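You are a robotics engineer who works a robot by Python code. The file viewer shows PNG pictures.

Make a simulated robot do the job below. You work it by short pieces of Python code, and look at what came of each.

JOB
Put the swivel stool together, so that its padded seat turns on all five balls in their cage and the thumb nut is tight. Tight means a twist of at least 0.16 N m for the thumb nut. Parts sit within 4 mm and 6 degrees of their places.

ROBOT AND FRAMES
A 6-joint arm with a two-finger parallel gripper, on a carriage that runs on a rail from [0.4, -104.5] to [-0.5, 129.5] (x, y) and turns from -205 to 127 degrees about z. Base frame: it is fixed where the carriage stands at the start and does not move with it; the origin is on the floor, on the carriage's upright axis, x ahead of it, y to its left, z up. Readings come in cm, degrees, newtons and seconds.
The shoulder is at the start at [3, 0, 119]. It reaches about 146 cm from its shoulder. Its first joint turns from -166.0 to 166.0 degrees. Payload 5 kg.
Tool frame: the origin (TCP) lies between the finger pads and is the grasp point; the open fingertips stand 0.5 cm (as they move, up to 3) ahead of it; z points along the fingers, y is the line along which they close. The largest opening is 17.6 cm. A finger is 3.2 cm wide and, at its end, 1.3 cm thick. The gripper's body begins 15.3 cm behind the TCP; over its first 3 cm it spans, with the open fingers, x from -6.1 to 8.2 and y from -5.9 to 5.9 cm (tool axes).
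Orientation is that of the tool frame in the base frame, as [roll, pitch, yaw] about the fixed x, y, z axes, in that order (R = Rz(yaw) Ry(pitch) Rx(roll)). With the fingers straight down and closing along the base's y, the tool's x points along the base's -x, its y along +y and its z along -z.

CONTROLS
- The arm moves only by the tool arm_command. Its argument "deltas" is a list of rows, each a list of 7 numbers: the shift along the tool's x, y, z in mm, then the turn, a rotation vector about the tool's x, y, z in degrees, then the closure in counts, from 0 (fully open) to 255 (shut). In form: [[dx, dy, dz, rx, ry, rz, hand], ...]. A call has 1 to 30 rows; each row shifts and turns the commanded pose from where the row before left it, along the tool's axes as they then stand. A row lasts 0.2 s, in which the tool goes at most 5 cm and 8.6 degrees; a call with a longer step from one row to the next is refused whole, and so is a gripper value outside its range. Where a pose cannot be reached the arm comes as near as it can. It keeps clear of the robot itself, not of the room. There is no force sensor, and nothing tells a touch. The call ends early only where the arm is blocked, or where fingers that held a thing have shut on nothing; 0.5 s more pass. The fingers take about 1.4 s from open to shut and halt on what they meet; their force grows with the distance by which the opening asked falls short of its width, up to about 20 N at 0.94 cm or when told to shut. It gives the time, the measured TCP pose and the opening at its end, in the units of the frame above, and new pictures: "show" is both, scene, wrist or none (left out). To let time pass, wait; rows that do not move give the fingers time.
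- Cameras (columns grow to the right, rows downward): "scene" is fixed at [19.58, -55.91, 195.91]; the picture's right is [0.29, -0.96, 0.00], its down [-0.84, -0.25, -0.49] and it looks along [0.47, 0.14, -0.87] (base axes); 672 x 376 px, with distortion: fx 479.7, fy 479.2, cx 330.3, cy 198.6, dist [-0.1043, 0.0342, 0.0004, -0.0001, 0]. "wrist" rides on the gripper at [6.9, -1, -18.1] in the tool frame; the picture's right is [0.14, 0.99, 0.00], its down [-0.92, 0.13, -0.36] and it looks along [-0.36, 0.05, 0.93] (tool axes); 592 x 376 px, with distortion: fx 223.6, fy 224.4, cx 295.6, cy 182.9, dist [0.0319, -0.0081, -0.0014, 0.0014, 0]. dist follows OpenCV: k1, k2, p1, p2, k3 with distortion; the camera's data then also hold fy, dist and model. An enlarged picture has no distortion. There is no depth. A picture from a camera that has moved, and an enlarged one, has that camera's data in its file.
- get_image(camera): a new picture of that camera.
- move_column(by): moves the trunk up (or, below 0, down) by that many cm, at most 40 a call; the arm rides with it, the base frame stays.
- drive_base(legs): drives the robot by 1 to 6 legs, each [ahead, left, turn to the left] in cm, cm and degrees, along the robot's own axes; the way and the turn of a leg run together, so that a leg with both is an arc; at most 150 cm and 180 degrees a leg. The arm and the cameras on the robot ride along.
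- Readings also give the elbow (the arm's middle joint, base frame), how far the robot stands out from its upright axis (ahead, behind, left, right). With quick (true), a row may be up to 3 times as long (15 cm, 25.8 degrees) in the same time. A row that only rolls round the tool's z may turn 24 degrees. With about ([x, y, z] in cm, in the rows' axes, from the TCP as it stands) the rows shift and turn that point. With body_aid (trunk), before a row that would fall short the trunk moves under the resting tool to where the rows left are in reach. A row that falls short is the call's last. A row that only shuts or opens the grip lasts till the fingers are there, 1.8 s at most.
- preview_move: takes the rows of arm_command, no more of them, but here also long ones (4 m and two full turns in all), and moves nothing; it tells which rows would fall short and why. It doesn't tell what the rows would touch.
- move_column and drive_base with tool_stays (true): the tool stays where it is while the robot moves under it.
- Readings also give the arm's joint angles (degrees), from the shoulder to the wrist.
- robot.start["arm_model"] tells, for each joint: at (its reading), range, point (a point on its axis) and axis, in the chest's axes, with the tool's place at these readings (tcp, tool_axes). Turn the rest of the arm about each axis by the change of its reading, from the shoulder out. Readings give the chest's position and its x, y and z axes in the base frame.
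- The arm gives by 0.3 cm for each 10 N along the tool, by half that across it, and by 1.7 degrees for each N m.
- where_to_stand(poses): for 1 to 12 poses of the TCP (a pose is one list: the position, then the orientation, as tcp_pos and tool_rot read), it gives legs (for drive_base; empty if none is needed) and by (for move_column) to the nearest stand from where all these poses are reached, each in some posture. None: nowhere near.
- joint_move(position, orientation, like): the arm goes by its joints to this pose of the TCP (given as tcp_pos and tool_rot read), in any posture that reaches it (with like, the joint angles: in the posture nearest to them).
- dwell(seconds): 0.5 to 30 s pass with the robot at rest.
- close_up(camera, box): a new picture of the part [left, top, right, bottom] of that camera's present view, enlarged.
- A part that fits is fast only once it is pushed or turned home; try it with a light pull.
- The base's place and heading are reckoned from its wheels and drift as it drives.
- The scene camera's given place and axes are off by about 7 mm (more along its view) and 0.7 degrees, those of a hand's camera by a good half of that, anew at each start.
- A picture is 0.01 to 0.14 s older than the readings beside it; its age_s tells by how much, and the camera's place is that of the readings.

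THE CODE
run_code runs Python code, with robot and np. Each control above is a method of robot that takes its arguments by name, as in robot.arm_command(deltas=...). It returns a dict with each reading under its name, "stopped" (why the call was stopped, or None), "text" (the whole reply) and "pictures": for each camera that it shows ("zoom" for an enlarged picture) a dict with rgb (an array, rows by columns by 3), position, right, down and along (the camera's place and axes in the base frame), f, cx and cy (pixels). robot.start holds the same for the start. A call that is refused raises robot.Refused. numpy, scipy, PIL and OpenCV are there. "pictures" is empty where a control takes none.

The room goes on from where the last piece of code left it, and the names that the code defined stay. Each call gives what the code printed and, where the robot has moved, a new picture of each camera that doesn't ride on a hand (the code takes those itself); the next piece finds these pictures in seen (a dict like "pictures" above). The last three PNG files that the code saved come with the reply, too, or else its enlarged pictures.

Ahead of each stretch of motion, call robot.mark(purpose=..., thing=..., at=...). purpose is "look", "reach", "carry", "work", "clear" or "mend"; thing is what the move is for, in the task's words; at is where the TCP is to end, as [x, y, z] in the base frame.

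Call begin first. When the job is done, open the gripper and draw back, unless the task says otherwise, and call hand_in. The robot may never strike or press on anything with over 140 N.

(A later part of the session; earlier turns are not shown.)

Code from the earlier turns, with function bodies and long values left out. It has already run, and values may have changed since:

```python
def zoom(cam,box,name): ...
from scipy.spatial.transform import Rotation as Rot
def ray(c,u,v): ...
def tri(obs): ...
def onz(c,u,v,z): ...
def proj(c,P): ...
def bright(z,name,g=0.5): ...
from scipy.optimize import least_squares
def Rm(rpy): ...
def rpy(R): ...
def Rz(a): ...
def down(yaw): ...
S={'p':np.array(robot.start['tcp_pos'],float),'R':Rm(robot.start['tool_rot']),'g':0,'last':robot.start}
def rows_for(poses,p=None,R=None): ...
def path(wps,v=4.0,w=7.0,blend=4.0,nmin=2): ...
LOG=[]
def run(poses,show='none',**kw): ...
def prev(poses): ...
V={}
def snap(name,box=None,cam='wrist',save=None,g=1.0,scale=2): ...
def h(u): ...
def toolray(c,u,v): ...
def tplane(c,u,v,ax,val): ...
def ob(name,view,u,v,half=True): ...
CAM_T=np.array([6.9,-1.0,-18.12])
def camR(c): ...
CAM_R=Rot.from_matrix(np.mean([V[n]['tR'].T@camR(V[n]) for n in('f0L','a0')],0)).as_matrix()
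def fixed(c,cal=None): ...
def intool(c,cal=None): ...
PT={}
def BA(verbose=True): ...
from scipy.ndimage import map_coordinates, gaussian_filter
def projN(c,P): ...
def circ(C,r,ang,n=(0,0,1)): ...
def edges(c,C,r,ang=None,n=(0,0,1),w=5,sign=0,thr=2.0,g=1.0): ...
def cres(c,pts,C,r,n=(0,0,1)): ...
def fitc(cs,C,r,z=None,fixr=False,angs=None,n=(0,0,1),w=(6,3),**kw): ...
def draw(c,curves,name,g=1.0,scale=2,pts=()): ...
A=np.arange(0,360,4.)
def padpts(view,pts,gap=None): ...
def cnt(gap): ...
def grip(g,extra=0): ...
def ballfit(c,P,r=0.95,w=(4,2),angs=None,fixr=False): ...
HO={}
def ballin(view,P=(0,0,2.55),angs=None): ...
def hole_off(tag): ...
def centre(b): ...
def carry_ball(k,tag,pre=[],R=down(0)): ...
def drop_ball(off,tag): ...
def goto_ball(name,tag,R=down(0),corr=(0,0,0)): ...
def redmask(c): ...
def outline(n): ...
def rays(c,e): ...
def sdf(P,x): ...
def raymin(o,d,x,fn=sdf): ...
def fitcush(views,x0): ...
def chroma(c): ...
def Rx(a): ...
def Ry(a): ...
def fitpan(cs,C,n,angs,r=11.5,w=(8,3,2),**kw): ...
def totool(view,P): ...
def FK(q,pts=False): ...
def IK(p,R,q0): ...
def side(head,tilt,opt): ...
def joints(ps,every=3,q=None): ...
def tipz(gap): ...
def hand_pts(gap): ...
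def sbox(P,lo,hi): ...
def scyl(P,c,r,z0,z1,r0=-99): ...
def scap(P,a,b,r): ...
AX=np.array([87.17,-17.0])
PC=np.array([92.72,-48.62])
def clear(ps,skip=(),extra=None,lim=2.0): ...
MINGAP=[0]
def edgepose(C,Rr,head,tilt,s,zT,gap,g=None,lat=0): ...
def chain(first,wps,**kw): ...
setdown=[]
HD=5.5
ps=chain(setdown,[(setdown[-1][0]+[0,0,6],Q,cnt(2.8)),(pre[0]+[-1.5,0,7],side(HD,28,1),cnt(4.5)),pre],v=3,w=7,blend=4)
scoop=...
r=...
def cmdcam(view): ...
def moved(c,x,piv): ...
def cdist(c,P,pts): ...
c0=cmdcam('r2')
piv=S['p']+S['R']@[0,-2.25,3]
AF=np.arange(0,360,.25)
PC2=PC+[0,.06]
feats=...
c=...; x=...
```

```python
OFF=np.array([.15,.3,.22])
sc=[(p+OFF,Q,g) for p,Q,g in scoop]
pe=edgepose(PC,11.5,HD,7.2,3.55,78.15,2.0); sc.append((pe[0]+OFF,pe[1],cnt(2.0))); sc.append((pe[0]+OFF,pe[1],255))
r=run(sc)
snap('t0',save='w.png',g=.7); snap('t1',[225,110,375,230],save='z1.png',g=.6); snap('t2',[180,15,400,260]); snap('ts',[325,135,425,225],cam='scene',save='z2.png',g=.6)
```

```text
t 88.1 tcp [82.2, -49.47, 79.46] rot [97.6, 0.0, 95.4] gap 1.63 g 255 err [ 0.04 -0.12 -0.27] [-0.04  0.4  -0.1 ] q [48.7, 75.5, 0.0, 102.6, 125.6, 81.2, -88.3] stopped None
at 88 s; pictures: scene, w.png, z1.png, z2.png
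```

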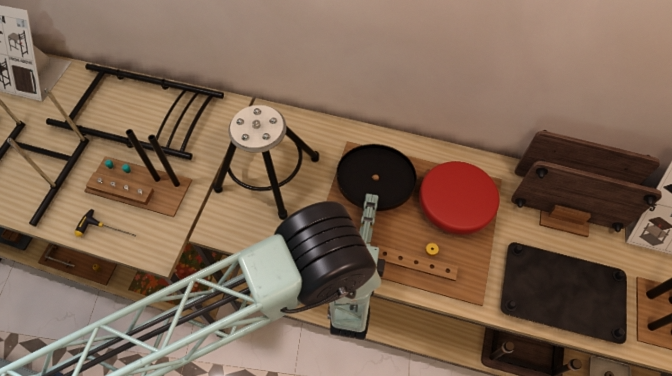

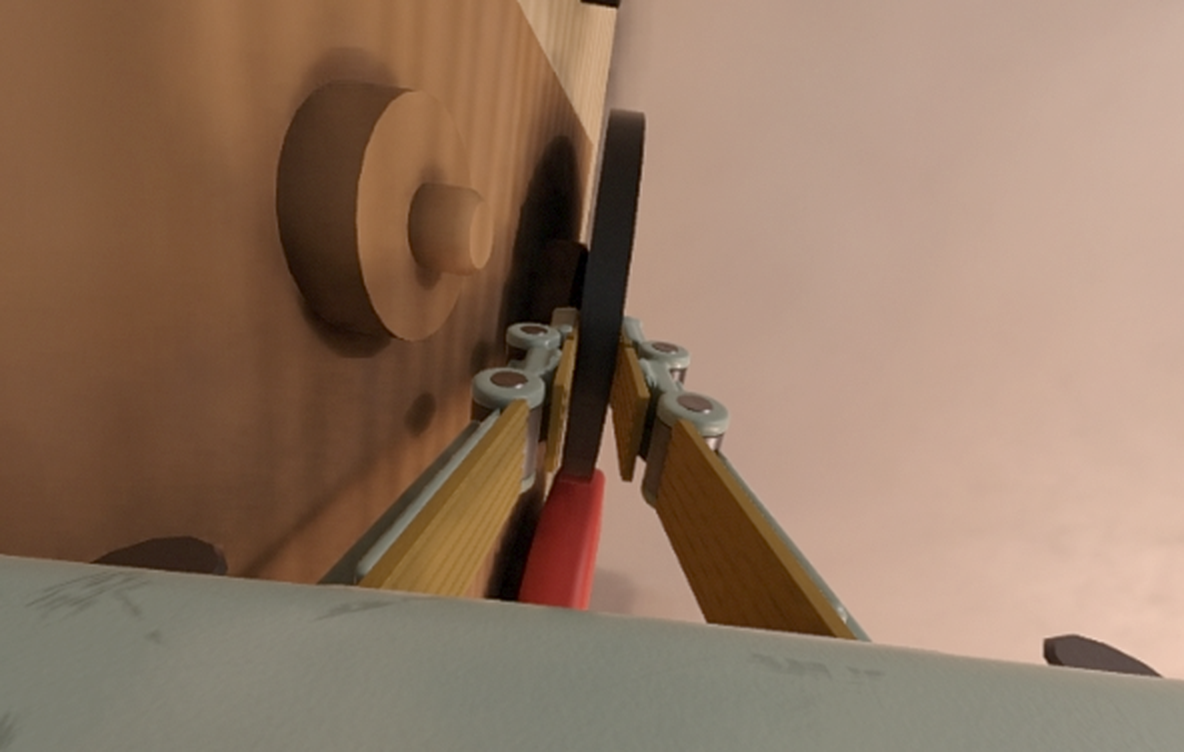

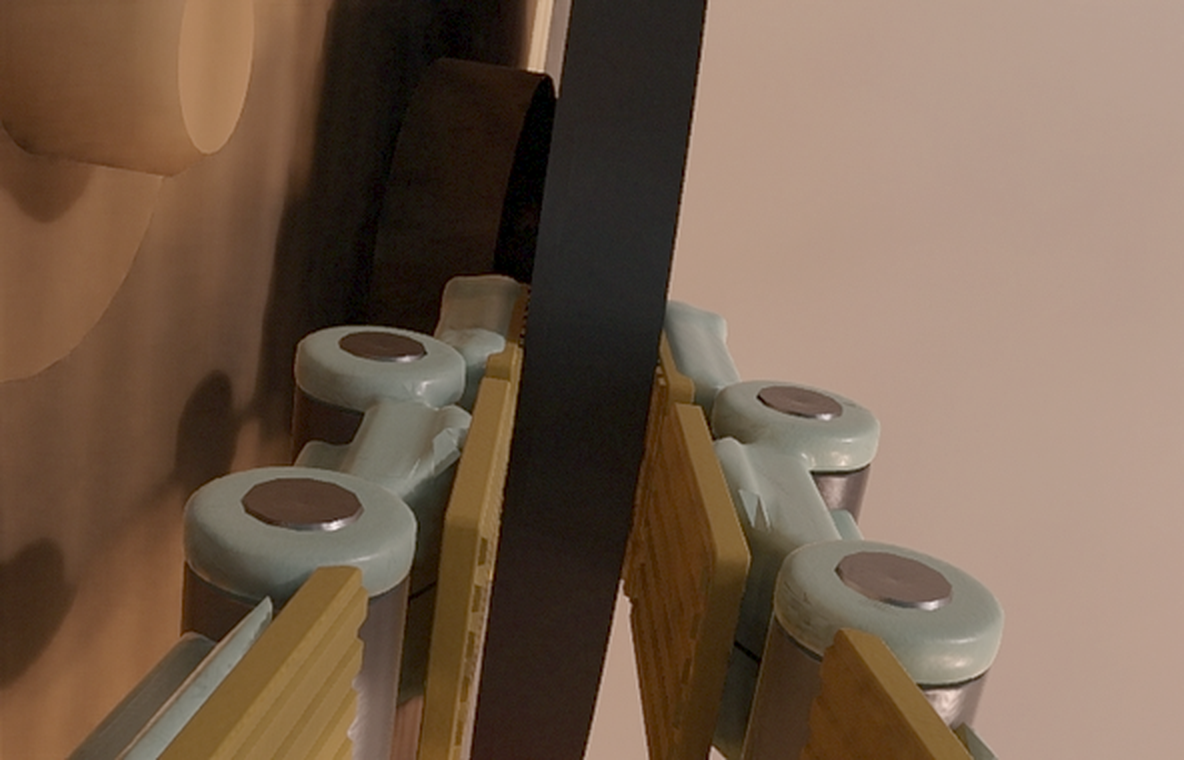

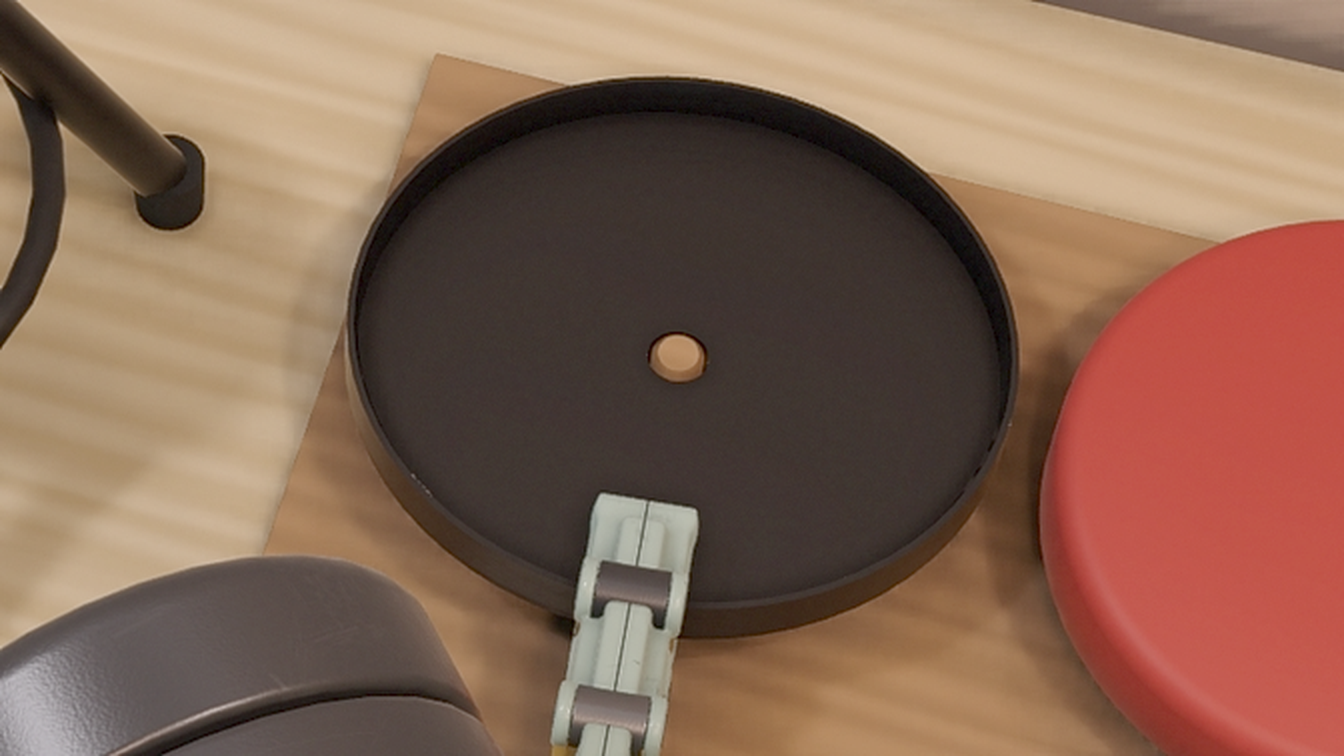

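```python
MINGAP[0]=1.65
robot.mark(purpose='carry',thing='seat pan',at=[76.3,-18.0,99.1])
p=S['p']; Q=S['R']
r=run([(p+[dx,0,dz],side(HD,t,1),255) for dx,dz,t in((0,.3,7.2),(0,.9,6.8),(-.1,1.8,5.5),(-.3,3.0,3.5),(-.6,4.2,1.5),(-.8,5,0))])
snap('u0',save='w.png',g=.7); snap('u2',[180,15,400,260],save='z1.png',g=.6); snap('us',[320,125,430,225],cam='scene',save='z2.png',g=.6)
```

```text
t 89.8 tcp [81.37, -49.41, 84.7] rot [90.4, -0.1, 95.4] gap 1.65 g 255 err [ 0.01 -0.06 -0.03] [ 0.06  0.41 -0.1 ] q [49.3, 74.6, 0.0, 104.1, 125.2, 88.9, -88.9] stopped None
at 90 s; pictures: scene, w.png, z1.png, z2.png
```

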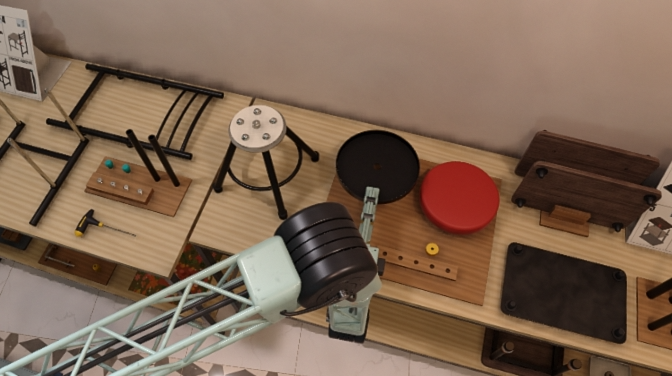

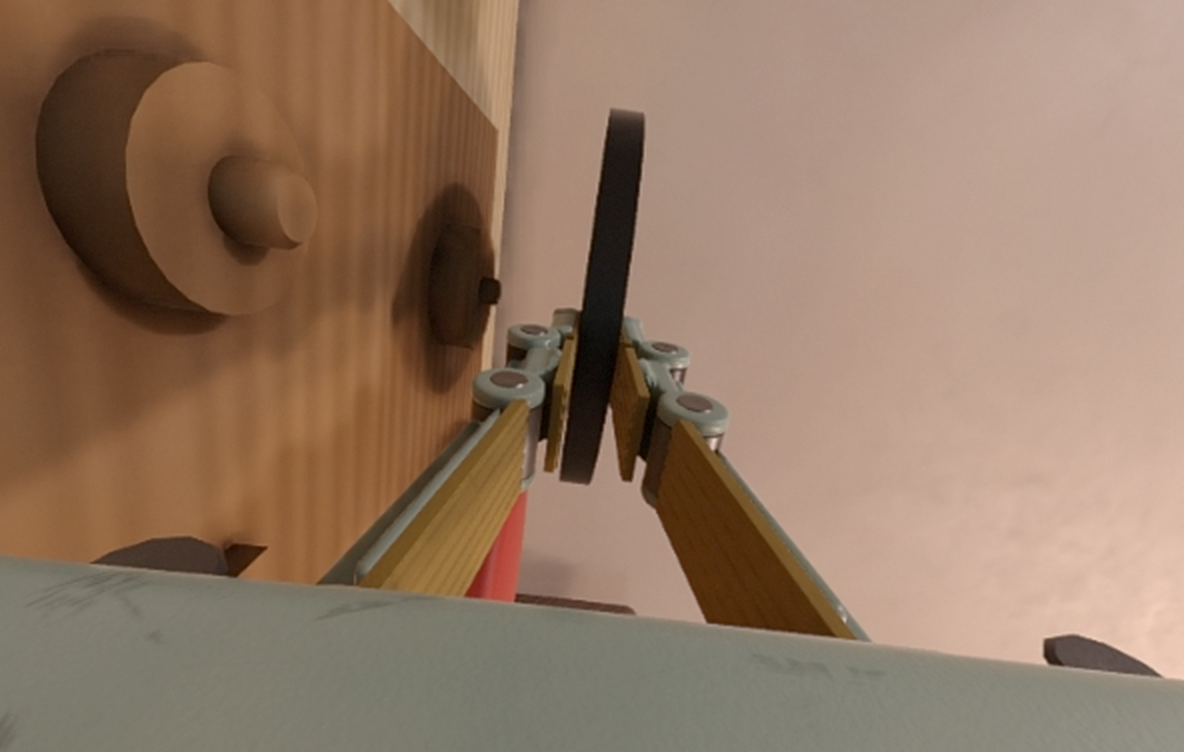

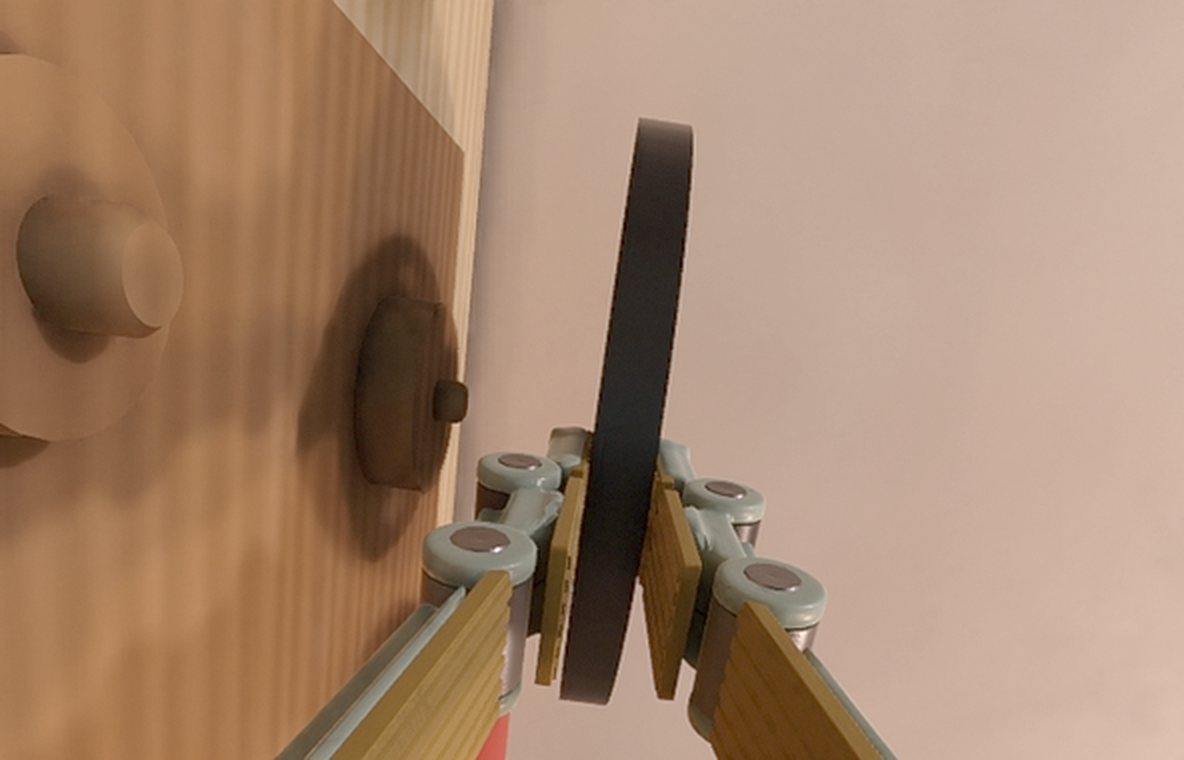

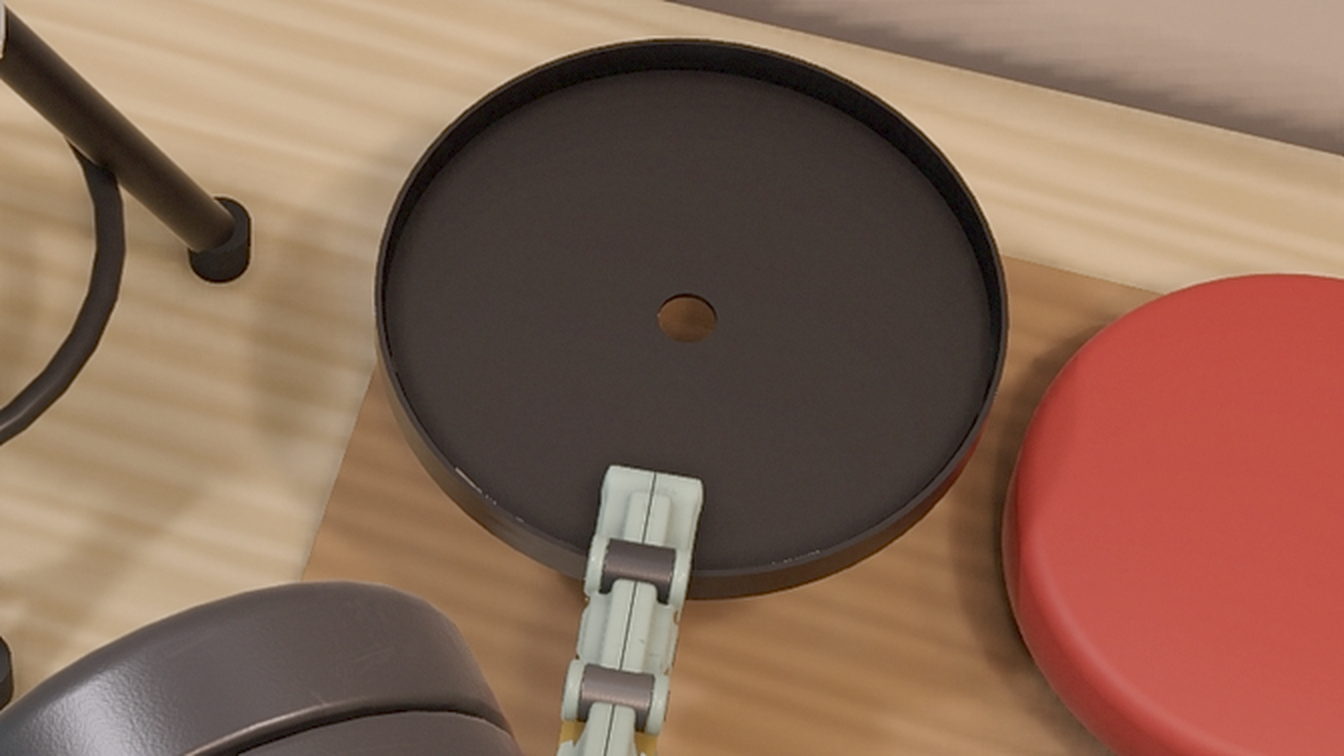

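```python
def circT(C,r,ang,tx,tz,dy=0):
    Q=Rot.from_rotvec([tx,0,tz],degrees=True).as_matrix(); a=np.radians(ang)
    return np.array(C)+np.c_[r*np.sin(a),np.full(len(a),dy),-r*np.cos(a)]@Q.T
def edge_along(c,P,w=4,g=.6,thr=2):
    p=projN(c,P); t=np.gradient(p,axis=0); nn=np.c_[t[:,1],-t[:,0]]; nn/=np.linalg.norm(nn,axis=1)[:,None]
    im=gaussian_filter(255*(c['rgb']/255.)**g,(.7,.7,0)); s=np.arange(-w,w+.01,.1); out=[]; H,W=im.shape[:2]
    for q,m in zip(p,nn):
        xy=q+s[:,None]*m
        if xy.min()<1 or xy[:,0].max()>W-2 or xy[:,1].max()>H-2: continue
        f=lambda o:np.array([map_coordinates(im[...,k],[xy[:,1]+o*m[1],xy[:,0]+o*m[0]],order=1) for k in range(3)])
        gr=gaussian_filter(np.linalg.norm(f(.5)-f(-.5),axis=0)/1.73,4); i=gr.argmax()
        if gr[i]>thr and 2<i<len(s)-3: out.append(xy[i])
    return np.array(out)
def inhand(view,x0,r=11.49,g=1.0):
    c=intool(view); x=np.array(x0,float)
    def curves(x,n):
        d=c['position']-x[:3]; a0=np.degrees(np.arctan2(d[0],-d[2])); da=np.degrees(np.arccos(r/np.hypot(d[0],d[2])))
        ang=np.linspace(a0-da+5,a0+da-5,n)
        return [circT(x[:3],r,ang,x[3],x[4]),circT(x[:3],r,ang,x[3],x[4],x[5])]+[np.vstack([circT(x[:3],r,[a0+s*da],x[3],x[4],x[5]*u) for u in np.linspace(.15,.85,10)]) for s in(-1,1)]
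    for ww in(7,3,2):
        E=[edge_along(c,P,ww,g) for P in curves(x,45)]
        s=least_squares(lambda x:np.concatenate([cdist(c,P,e) for P,e in zip(curves(x,300),E) if len(e)]),x,loss='cauchy',f_scale=.5); x=s.x
    print('inhand',x,np.median(abs(s.fun)).round(2),[len(e) for e in E]); draw(c,curves(x,45),'z3.png',.6); return x
PH=inhand('u2',[0,-.85,10.9,0,0,1.75])
ex=np.vstack([circT(PH[:3],11.5,A,0,0,dy) for dy in(0,1.75)])
for hd in(-10,0,5.5,12):
    Q=side(hd,0,1); t=np.r_[AX,99.8]-Q@PH[:3]
    q,_=IK(t,Q,S['last']['joint angles']); el=FK(q,True)[2][3]; print(hd,t,q.round(0),el,proj(fixed('os') if 0 else robot.start['pictures']['scene'],el))
```

```text
inhand [-0.16 -0.68 11.17 -1.1  -0.06  1.78] 0.1 [45, 45, 10, 10]
-10 [ 76.2  -14.9  100.48] [ 13.  64.   0. 145. 177. 119. -91.] [ 61.69 -13.24 143.84] [141.67  62.35]
0 [ 76.   -16.84 100.48] [  23.   63.    0.  143.  155.  114. -101.] [ 58.07 -23.35 144.68] [189.59  89.55]
5.5 [ 76.03 -17.91 100.48] [  28.   62.    0.  141.  144.  109. -103.] [ 55.56 -27.79 145.5 ] [209.43 105.57]
12 [ 76.21 -19.17 100.48] [  33.   61.    0.  138.  134.  103. -103.] [ 52.66 -31.86 146.49] [227.07 123.9 ]
at 90 s; pictures: z3.png
```

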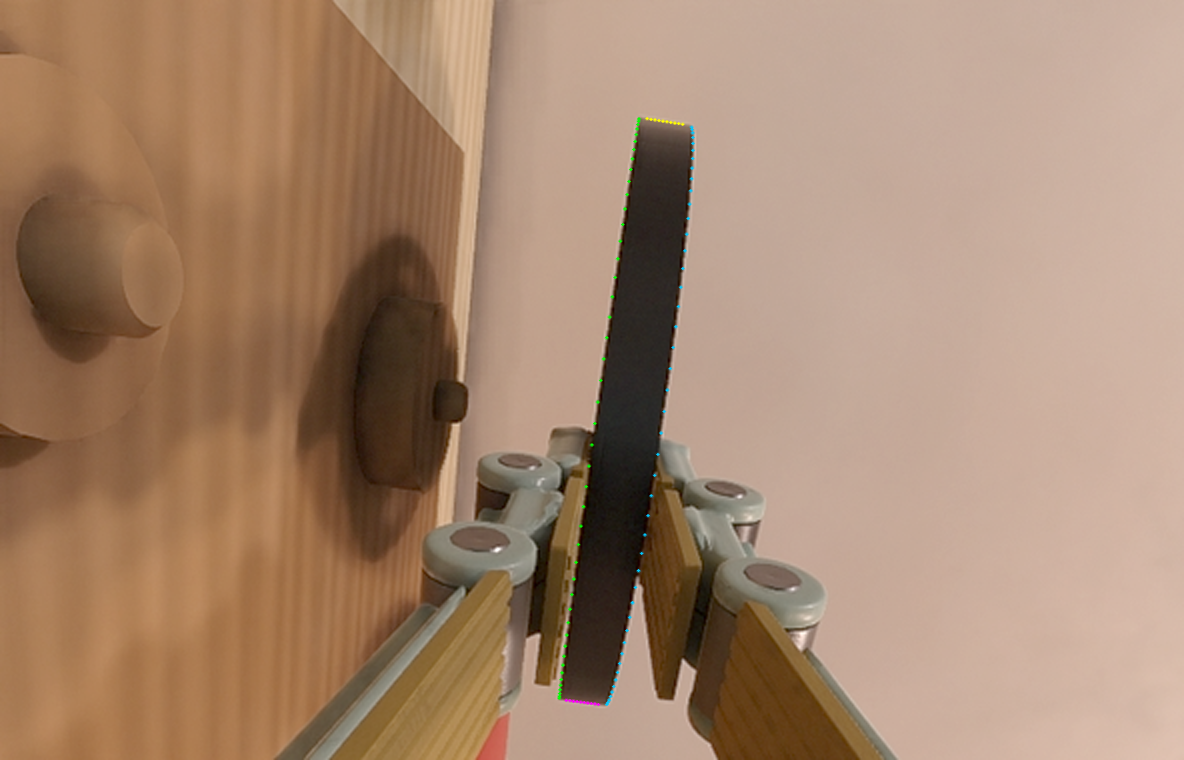

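```python
SC=fixed('z4')['position']
def segdist(a,b,c,d):
    P=a+np.linspace(0,1,60)[:,None]*(b-a); return scap(P,c,d,0).min()
for dz in(0,-8,-15):
    CH=np.array([0,0,118.95+dz])
    for hd in(0,5.5,12,20,30,45,60,75,90):
        Q=side(hd,0,1); t=np.r_[AX,99.8]-Q@PH[:3]
        q,_=IK(t,Q,S['last']['joint angles']); J=FK(q,True)[2]; st=np.r_[AX,99]
        print(dz,hd,q.round(0),'elbow',scap(J[3][None],SC,st,0).round(1),'upper',segdist(J[1],J[3],SC,st).round(1),'fore',segdist(J[3],J[5],SC,st).round(1))
CH=np.array([0,0,118.95])
```

```text
0 0 [  23.   63.    0.  143.  155.  114. -101.] elbow [11.6] upper 11.6 fore 11.2
0 5.5 [  28.   62.    0.  141.  144.  109. -103.] elbow [7.8] upper 7.8 fore 7.7
0 12 [  33.   61.    0.  138.  134.  103. -103.] elbow [4.9] upper 4.9 fore 4.9
0 20 [  37.   60.    0.  132.  122.   97. -100.] elbow [3.8] upper 3.8 fore 3.8
0 30 [ 41.  60.   0. 124. 109.  91. -93.] elbow [4.8] upper 4.8 fore 4.8
0 45 [ 43.  61.   0. 109.  92.  90. -80.] elbow [6.6] upper 6.6 fore 6.6
0 60 [ 42.  65.   0.  92.  79.  95. -68.] elbow [8.2] upper 8.2 fore 8.2
0 75 [ 40.  71.   0.  73.  70. 104. -57.] elbow [9.9] upper 9.9 fore 9.9
0 90 [ 36.  79.   0.  50.  65. 117. -45.] elbow [12.6] upper 12.6 fore 12.6
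-8 0 [ 23.  53.   0. 146. 156. 108. -98.] elbow [14.5] upper 14.5 fore 14.4
-8 5.5 [ 28.  53.   0. 144. 145. 104. -99.] elbow [11.5] upper 11.5 fore 11.5
-8 12 [ 33.  52.   0. 140. 135.  99. -99.] elbow [9.3] upper 9.3 fore 9.3
-8 20 [ 37.  52.   0. 135. 123.  93. -95.] elbow [8.4] upper 8.4 fore 8.4
-8 30 [ 41.  52.   0. 126. 109.  89. -88.] elbow [8.5] upper 8.5 fore 8.5
-8 45 [ 43.  55.   0. 111.  92.  89. -76.] elbow [9.2] upper 9.2 fore 9.2
-8 60 [ 42.  59.   0.  94.  79.  95. -64.] elbow [10.1] upper 10.1 fore 10.1
-8 75 [ 40.  65.   0.  76.  70. 105. -53.] elbow [11.4] upper 11.4 fore 11.4
-8 90 [ 36.  74.   0.  53.  66. 118. -43.] elbow [13.9] upper 13.9 fore 13.9
-15 0 [ 23.  44.   0. 148. 157. 101. -95.] elbow [18.8] upper 18.8 fore 18.8
-15 5.5 [ 28.  44.   0. 145. 146.  98. -95.] elbow [16.3] upper 16.3 fore 16.3
-15 12 [ 33.  44.   0. 142. 135.  94. -94.] elbow [14.6] upper 14.6 fore 14.6
-15 20 [ 37.  44.   0. 136. 123.  90. -90.] elbow [13.6] upper 13.6 fore 13.6
-15 30 [ 41.  45.   0. 127. 109.  87. -83.] elbow [13.1] upper 13.1 fore 13.1
-15 45 [ 43.  49.   0. 112.  92.  89. -71.] elbow [12.7] upper 12.7 fore 12.7
-15 60 [ 42.  54.   0.  95.  80.  96. -60.] elbow [12.7] upper 12.7 fore 12.7
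-15 75 [ 40.  61.   0.  77.  71. 106. -50.] elbow [13.5] upper 13.5 fore 13.5
-15 90 [ 36.  69.   0.  54.  68. 120. -39.] elbow [15.6] upper 15.6 fore 15.6
at 90 s; pictures: none, as the robot has not moved
```

```python
r=robot.move_column(by=-14,tool_stays=True); print(r['text']); S['last']=r; LOG.append((S['p'].copy(),S['R'].copy(),S['g'],r))
CH=np.array([0,0,r['chest position'][2]+.09])
snap('v2',[180,15,400,260]); PH=inhand('v2',PH)
def campose(view):
    c=V[view]; Rt=camR(c)@CAM_R.T; return c['position']-Rt@CAM_T, Rot.from_matrix(Rt).as_matrix()
print(S['p'],campose('v2')[0],rpy(campose('v2')[1]),campose('u2')[0],rpy(campose('u2')[1]))
HS=20
Q=side(HS,0.6,1); t=np.r_[AX,99.9]-Q@PH[:3]+[0,.1,.15]
ps=path([([79,-47,102.5],side(8,0.3,1),255),(t+[0,0,2.2],Q,255),(t,Q,255)],v=2.5,blend=5)
print(len(ps)); clear(ps,skip=('pan',),extra=ex,lim=4); joints(ps,5); prev(ps)
```

```text
clock: 92.0
tcp_pos: [81.34, -49.42, 84.75]
tool_rot: [89.7, -0.1, 95.6]
finger_gap: 1.65
joint angles: [49.4, 71.9, 0.0, 105.9, 124.9, 88.9, -88.0]
elbow: [44.22, -47.9, 131.75]
out of reach, approached as far as the arm can: row 1
trunk travel left (down, up): [-12.3, 22.7]
robot x, y, heading: [-0.15, 0.4, 0.3]
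stands out: [84.3, 24.7, 152.6, 127.5]
chest position: [0.08, -0.01, 115.57]
chest axes: [[1.0, 0.0, -0.0002], [0.0, 1.0, 0.0001], [0.0002, -0.0001, 1.0]]
inhand [-0.16 -0.68 11.18 -1.1  -0.06  1.78] 0.1 [45, 45, 10, 10]
[ 81.36 -49.35  84.73] [ 81.32 -49.64  84.86] [89.7  -0.13 95.48] [ 81.4  -49.59  84.81] [90.34 -0.12 95.27]
21
{'plate': (2.03, 20, 'tip-1'), 'balls': (2.76, 20, 'tip-1'), 'legs': (3.64, 20, 'tip-1')}
0 [ 81.25 -49.24  85.54] [ 49.  71.   0. 107. 125.  89. -88.] 0.0
5 [ 79.75 -47.75  96.84] [ 50.  61.   0. 114. 123.  87. -85.] 0.0
10 [ 78.41 -40.46 102.63] [ 48.  55.   0. 121. 121.  88. -87.] 0.0
15 [ 77.3  -28.19 102.89] [ 42.  54.   0. 130. 122.  91. -93.] 0.0
20 [ 76.62 -20.57 100.84] [ 37.  56.   0. 134. 123.  95. -98.] 0.0
max step 2.224761219213498
every row is in reach
at 92 s; pictures: scene, z3.png
```

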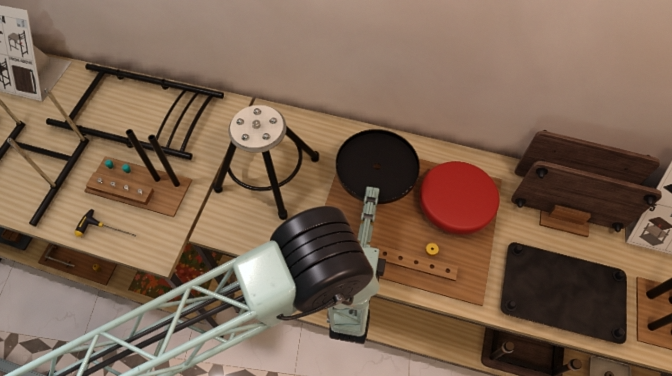

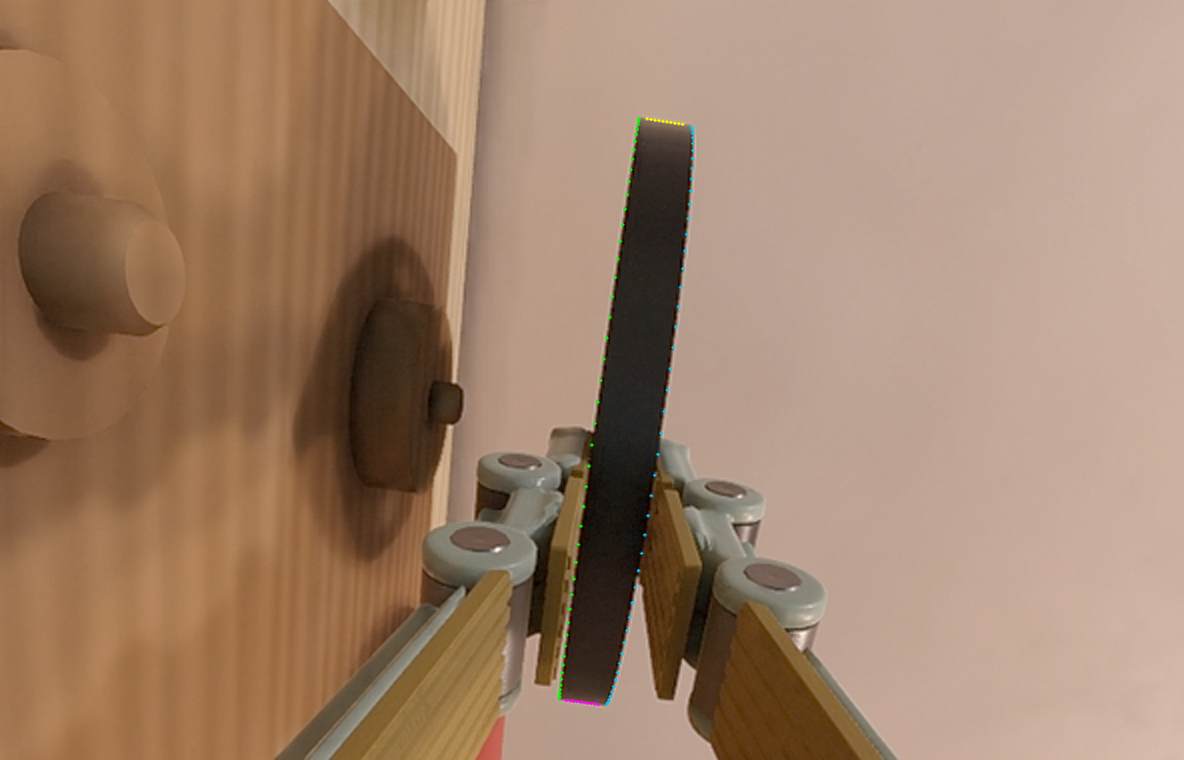

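```python
robot.mark(purpose='carry',thing='seat pan',at=[float(t[0]),float(t[1]),99.0])
r=run(ps)
snap('w0',save='w.png',g=.7); snap('w2',[180,15,400,260]); snap('w1',[220,85,380,215],save='z1.png',g=.7); snap('w3',[255,120,355,185],save='z2.png',g=.7); snap('ws',[205,70,305,165],cam='scene')
```

```text
t 96.7 tcp [76.43, -20.67, 100.83] rot [90.3, 0.2, 110.2] gap 1.65 g 255 err [-0.19 -0.1  -0.01] [-0.08 -0.35  0.2 ] q [37.3, 55.9, 0.0, 133.5, 122.2, 94.7, -98.2] stopped None
at 97 s; pictures: scene, w.png, z1.png, z2.png
```

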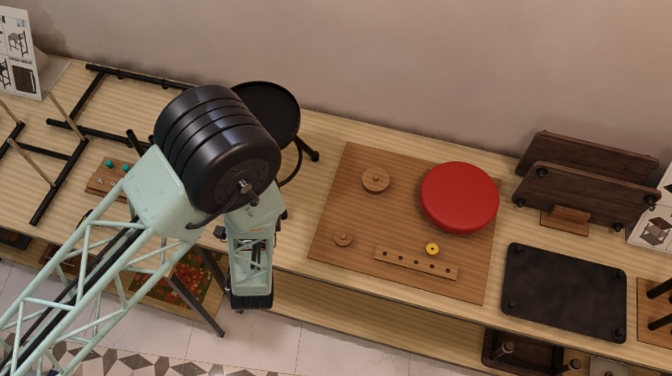

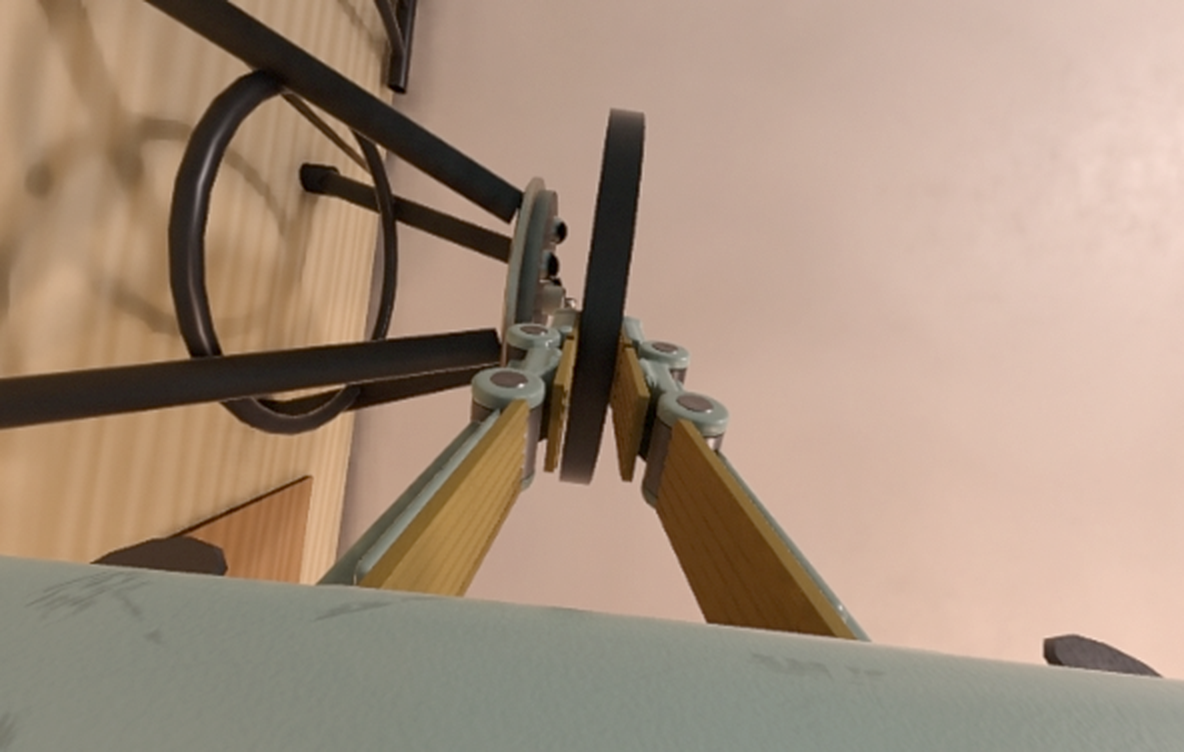

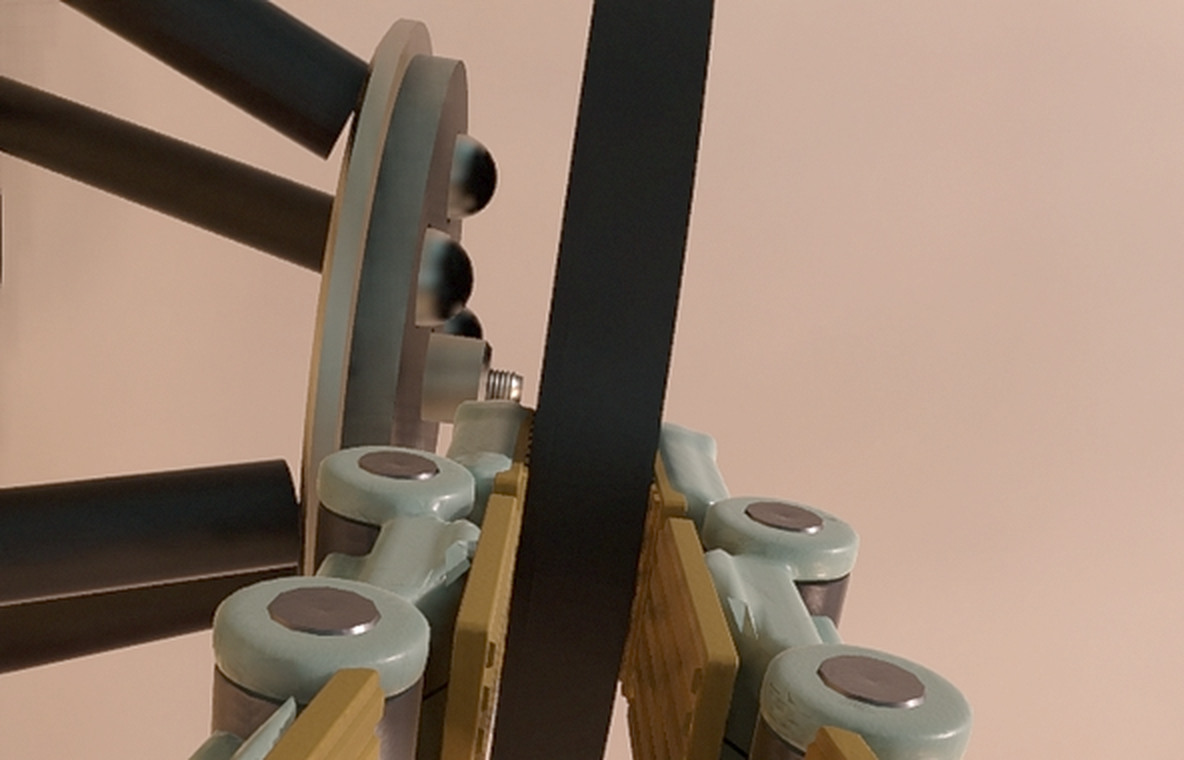

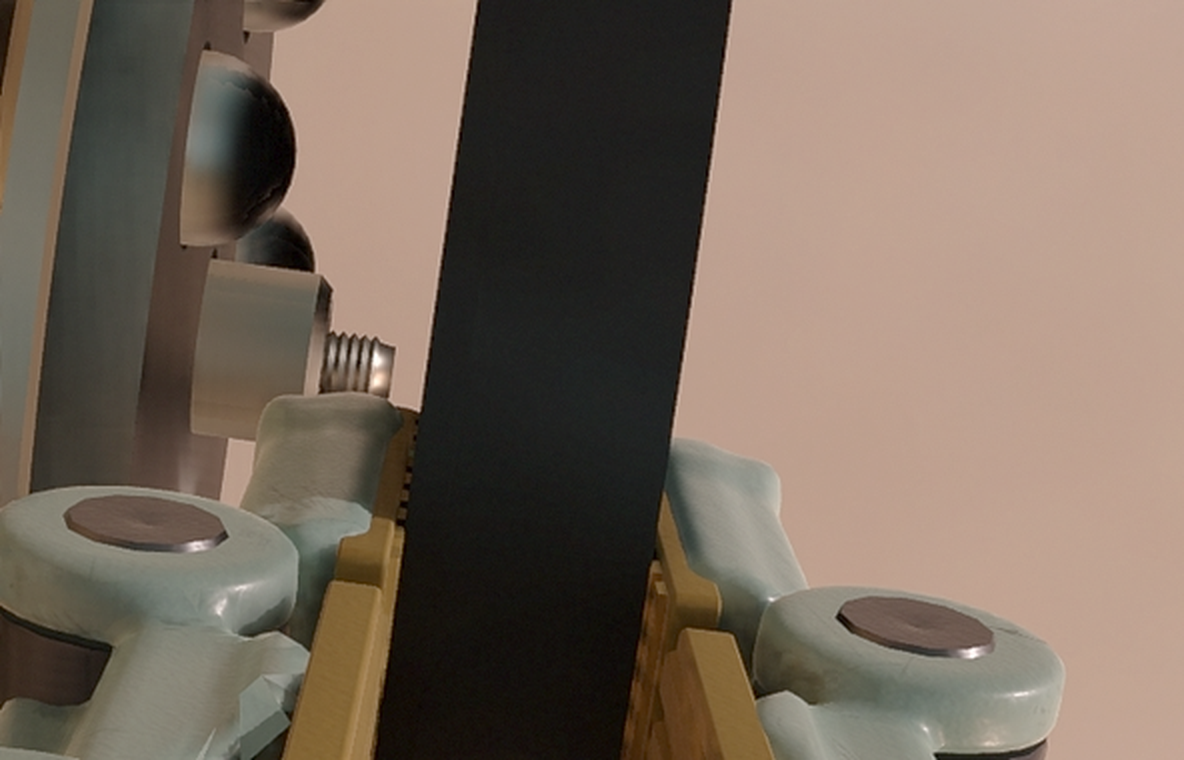

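```python
PH=inhand('w2',PH)
def bearing(view,u,v):
    o,d=ray(intool(view),h(u),h(v)); return np.arctan2(d[0],d[2])
b1=bearing('w3',235,263); b2=bearing('w3',215,435); bs=(b1+b2)/2; bp=bearing('w1',410,19.5); bc=bearing('w1',435,56.5)
o=intool('w3')['position']
for nm,D in(('stud',1.0/np.sin((b1-b2)/2)),('plate',7.5/np.sin(bp-bs)),('cage',6.87/np.sin(bc-bs))):
    print(nm,D,o[0]+D*np.sin(bs),o[2]+D*np.cos(bs))
D=7.5/np.sin(bp-bs)
for nm,u,v,dd in(('tip',393,372,0),('shoulder',326,335,0),('thread top',378,338,0),('cagetop',195,345,-1.0)):
    _,d=ray(intool('w3'),h(u),h(v)); P=o+d*(D+dd)/np.hypot(d[0],d[2]); print(nm,P,S['p']+S['R']@P)
_,d=ray(intool('w3'),h(296),h(160)); Pb=S['R'].T@(HO[4]-S['p']); P=o+d*np.hypot(*(Pb-o)[[0,2]])/np.hypot(d[0],d[2]); print('balltop',P,S['p']+S['R']@P)
print('pan world',S['p']+S['R']@PH[:3])
for z in(101.5,101.7,101.9):
    x=fitc([fixed('ws')],[87.1,-17,z],11.49,z=z,fixr=True,angs=[np.arange(-75,35,2)],sign=1,w=(6,2)); print(x)
draw(fixed('ws'),[circ(x[0][:3],11.49,A)],'z1.png',.6)
print(PT['stud'],fitc([fixed('z4')],[87.2,-17,96.2],7.5,fixr=True,z=96.2,w=(4,2)))
```

```text
inhand [-0.16 -0.68 11.19 -1.1  -0.05  1.79] 0.09 [45, 45, 10, 10]
stud 31.07706767660406 -0.28919733641175327 11.858002263934655
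plate 30.755420124318753 -0.21443258772543317 11.545164637928764
cage 30.825597837899206 -0.2307449118265943 11.613420183973016
tip [-0.21 -1.18 11.55] [ 87.53 -16.82  99.54]
shoulder [ 0.1  -2.01 11.62] [ 87.48 -16.51  98.72]
thread top [ 0.15 -1.41 11.63] [ 87.48 -16.46  99.32]
cagetop [ 0.02 -3.4  10.57] [ 86.51 -16.94  97.33]
balltop [ 2.68 -2.37  7.66] [ 82.88 -15.44  98.4 ]
pan world [ 87.18 -16.9  100.05]
(array([ 87.02, -16.93, 101.5 ,  11.49]), 0.16, 55)
(array([ 86.85, -17.01, 101.7 ,  11.49]), 0.18, 55)
(array([ 86.68, -17.09, 101.9 ,  11.49]), 0.14, 55)
[ 87.25 -17.    99.18] (array([ 87.18, -17.02,  96.2 ,   7.5 ]), 0.2, 84)
at 97 s; pictures: z3.png, z1.png
```

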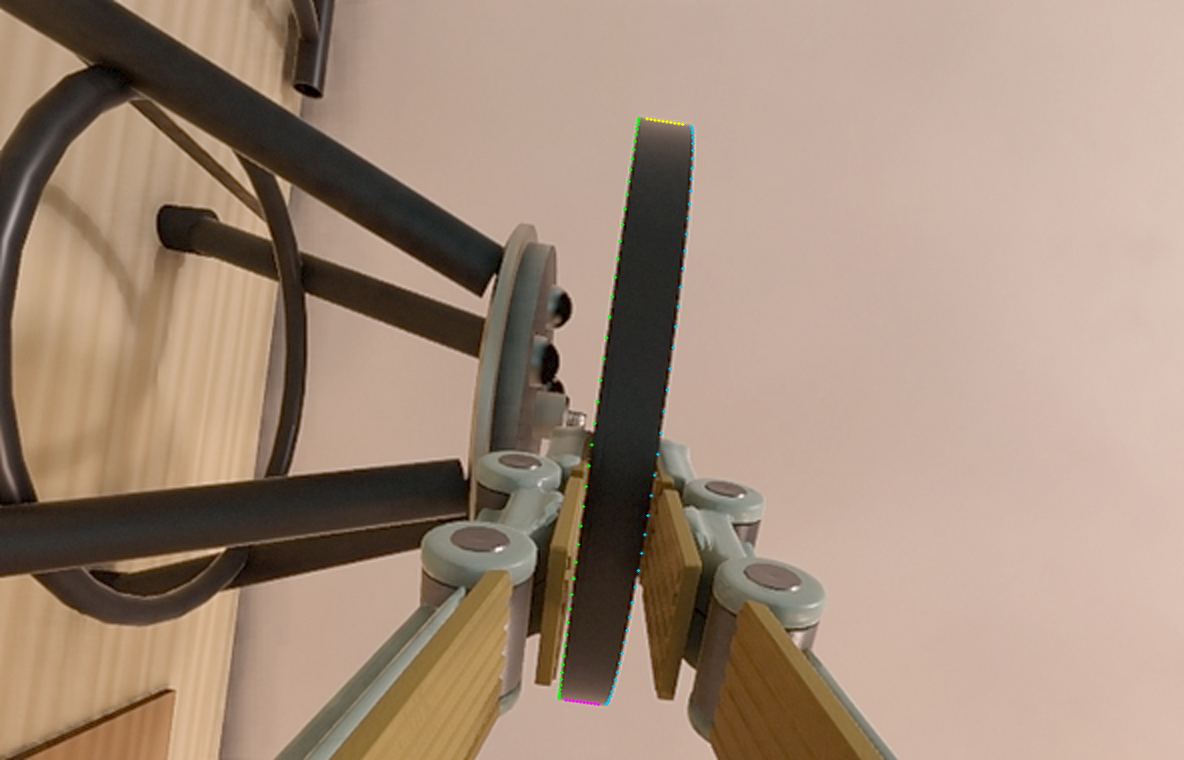

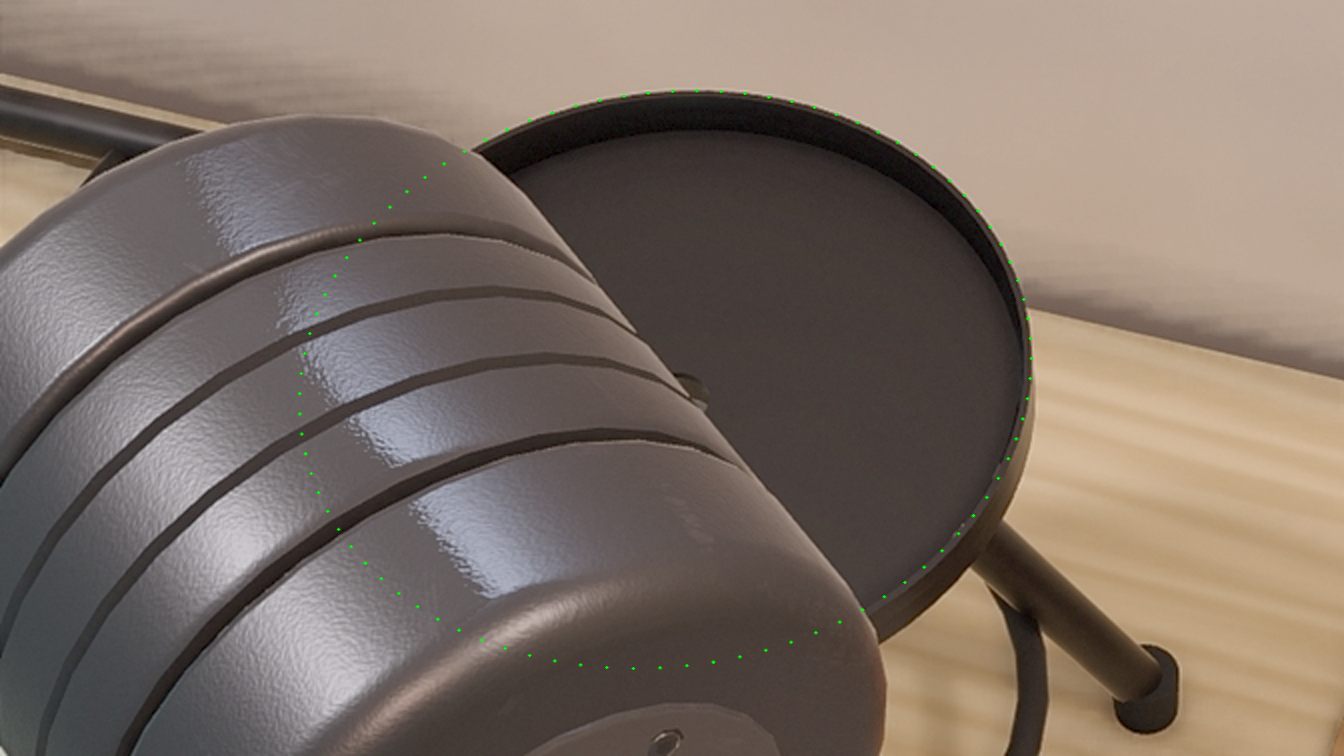

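```python
c0=S['p']+S['R']@PH[:3]; ps=[]
for u,dz in((.6,-.15),(1,-.45),(1,-.8),(1,-1.1),(1,-1.35),(1,-1.55),(1,-1.68)):
    Q=side(HS,0.6+.7*u,1); ps.append((c0+[.32*u,.04*u,dz]-Q@PH[:3],Q,255))
r=run(ps)
snap('x2',[180,15,400,260]); snap('x1',[220,85,380,215],save='z1.png',g=.7); snap('xs',[205,70,305,165],cam='scene',save='z2.png',g=.6)
PH2=inhand('x2',PH)
```

```text
t 98.4 tcp [76.78, -20.65, 99.28] rot [91.0, -0.1, 110.2] gap 1.64 g 255 err [-0.17 -0.13 -0.02] [ 0.2  -0.25  0.2 ] q [37.1, 57.0, 0.0, 132.7, 122.3, 94.1, -98.0] stopped None
inhand [-0.15 -0.66 11.19 -1.2  -0.05  1.79] 0.1 [44, 45, 10, 10]
at 98 s; pictures: scene, z1.png, z2.png, z3.png
```

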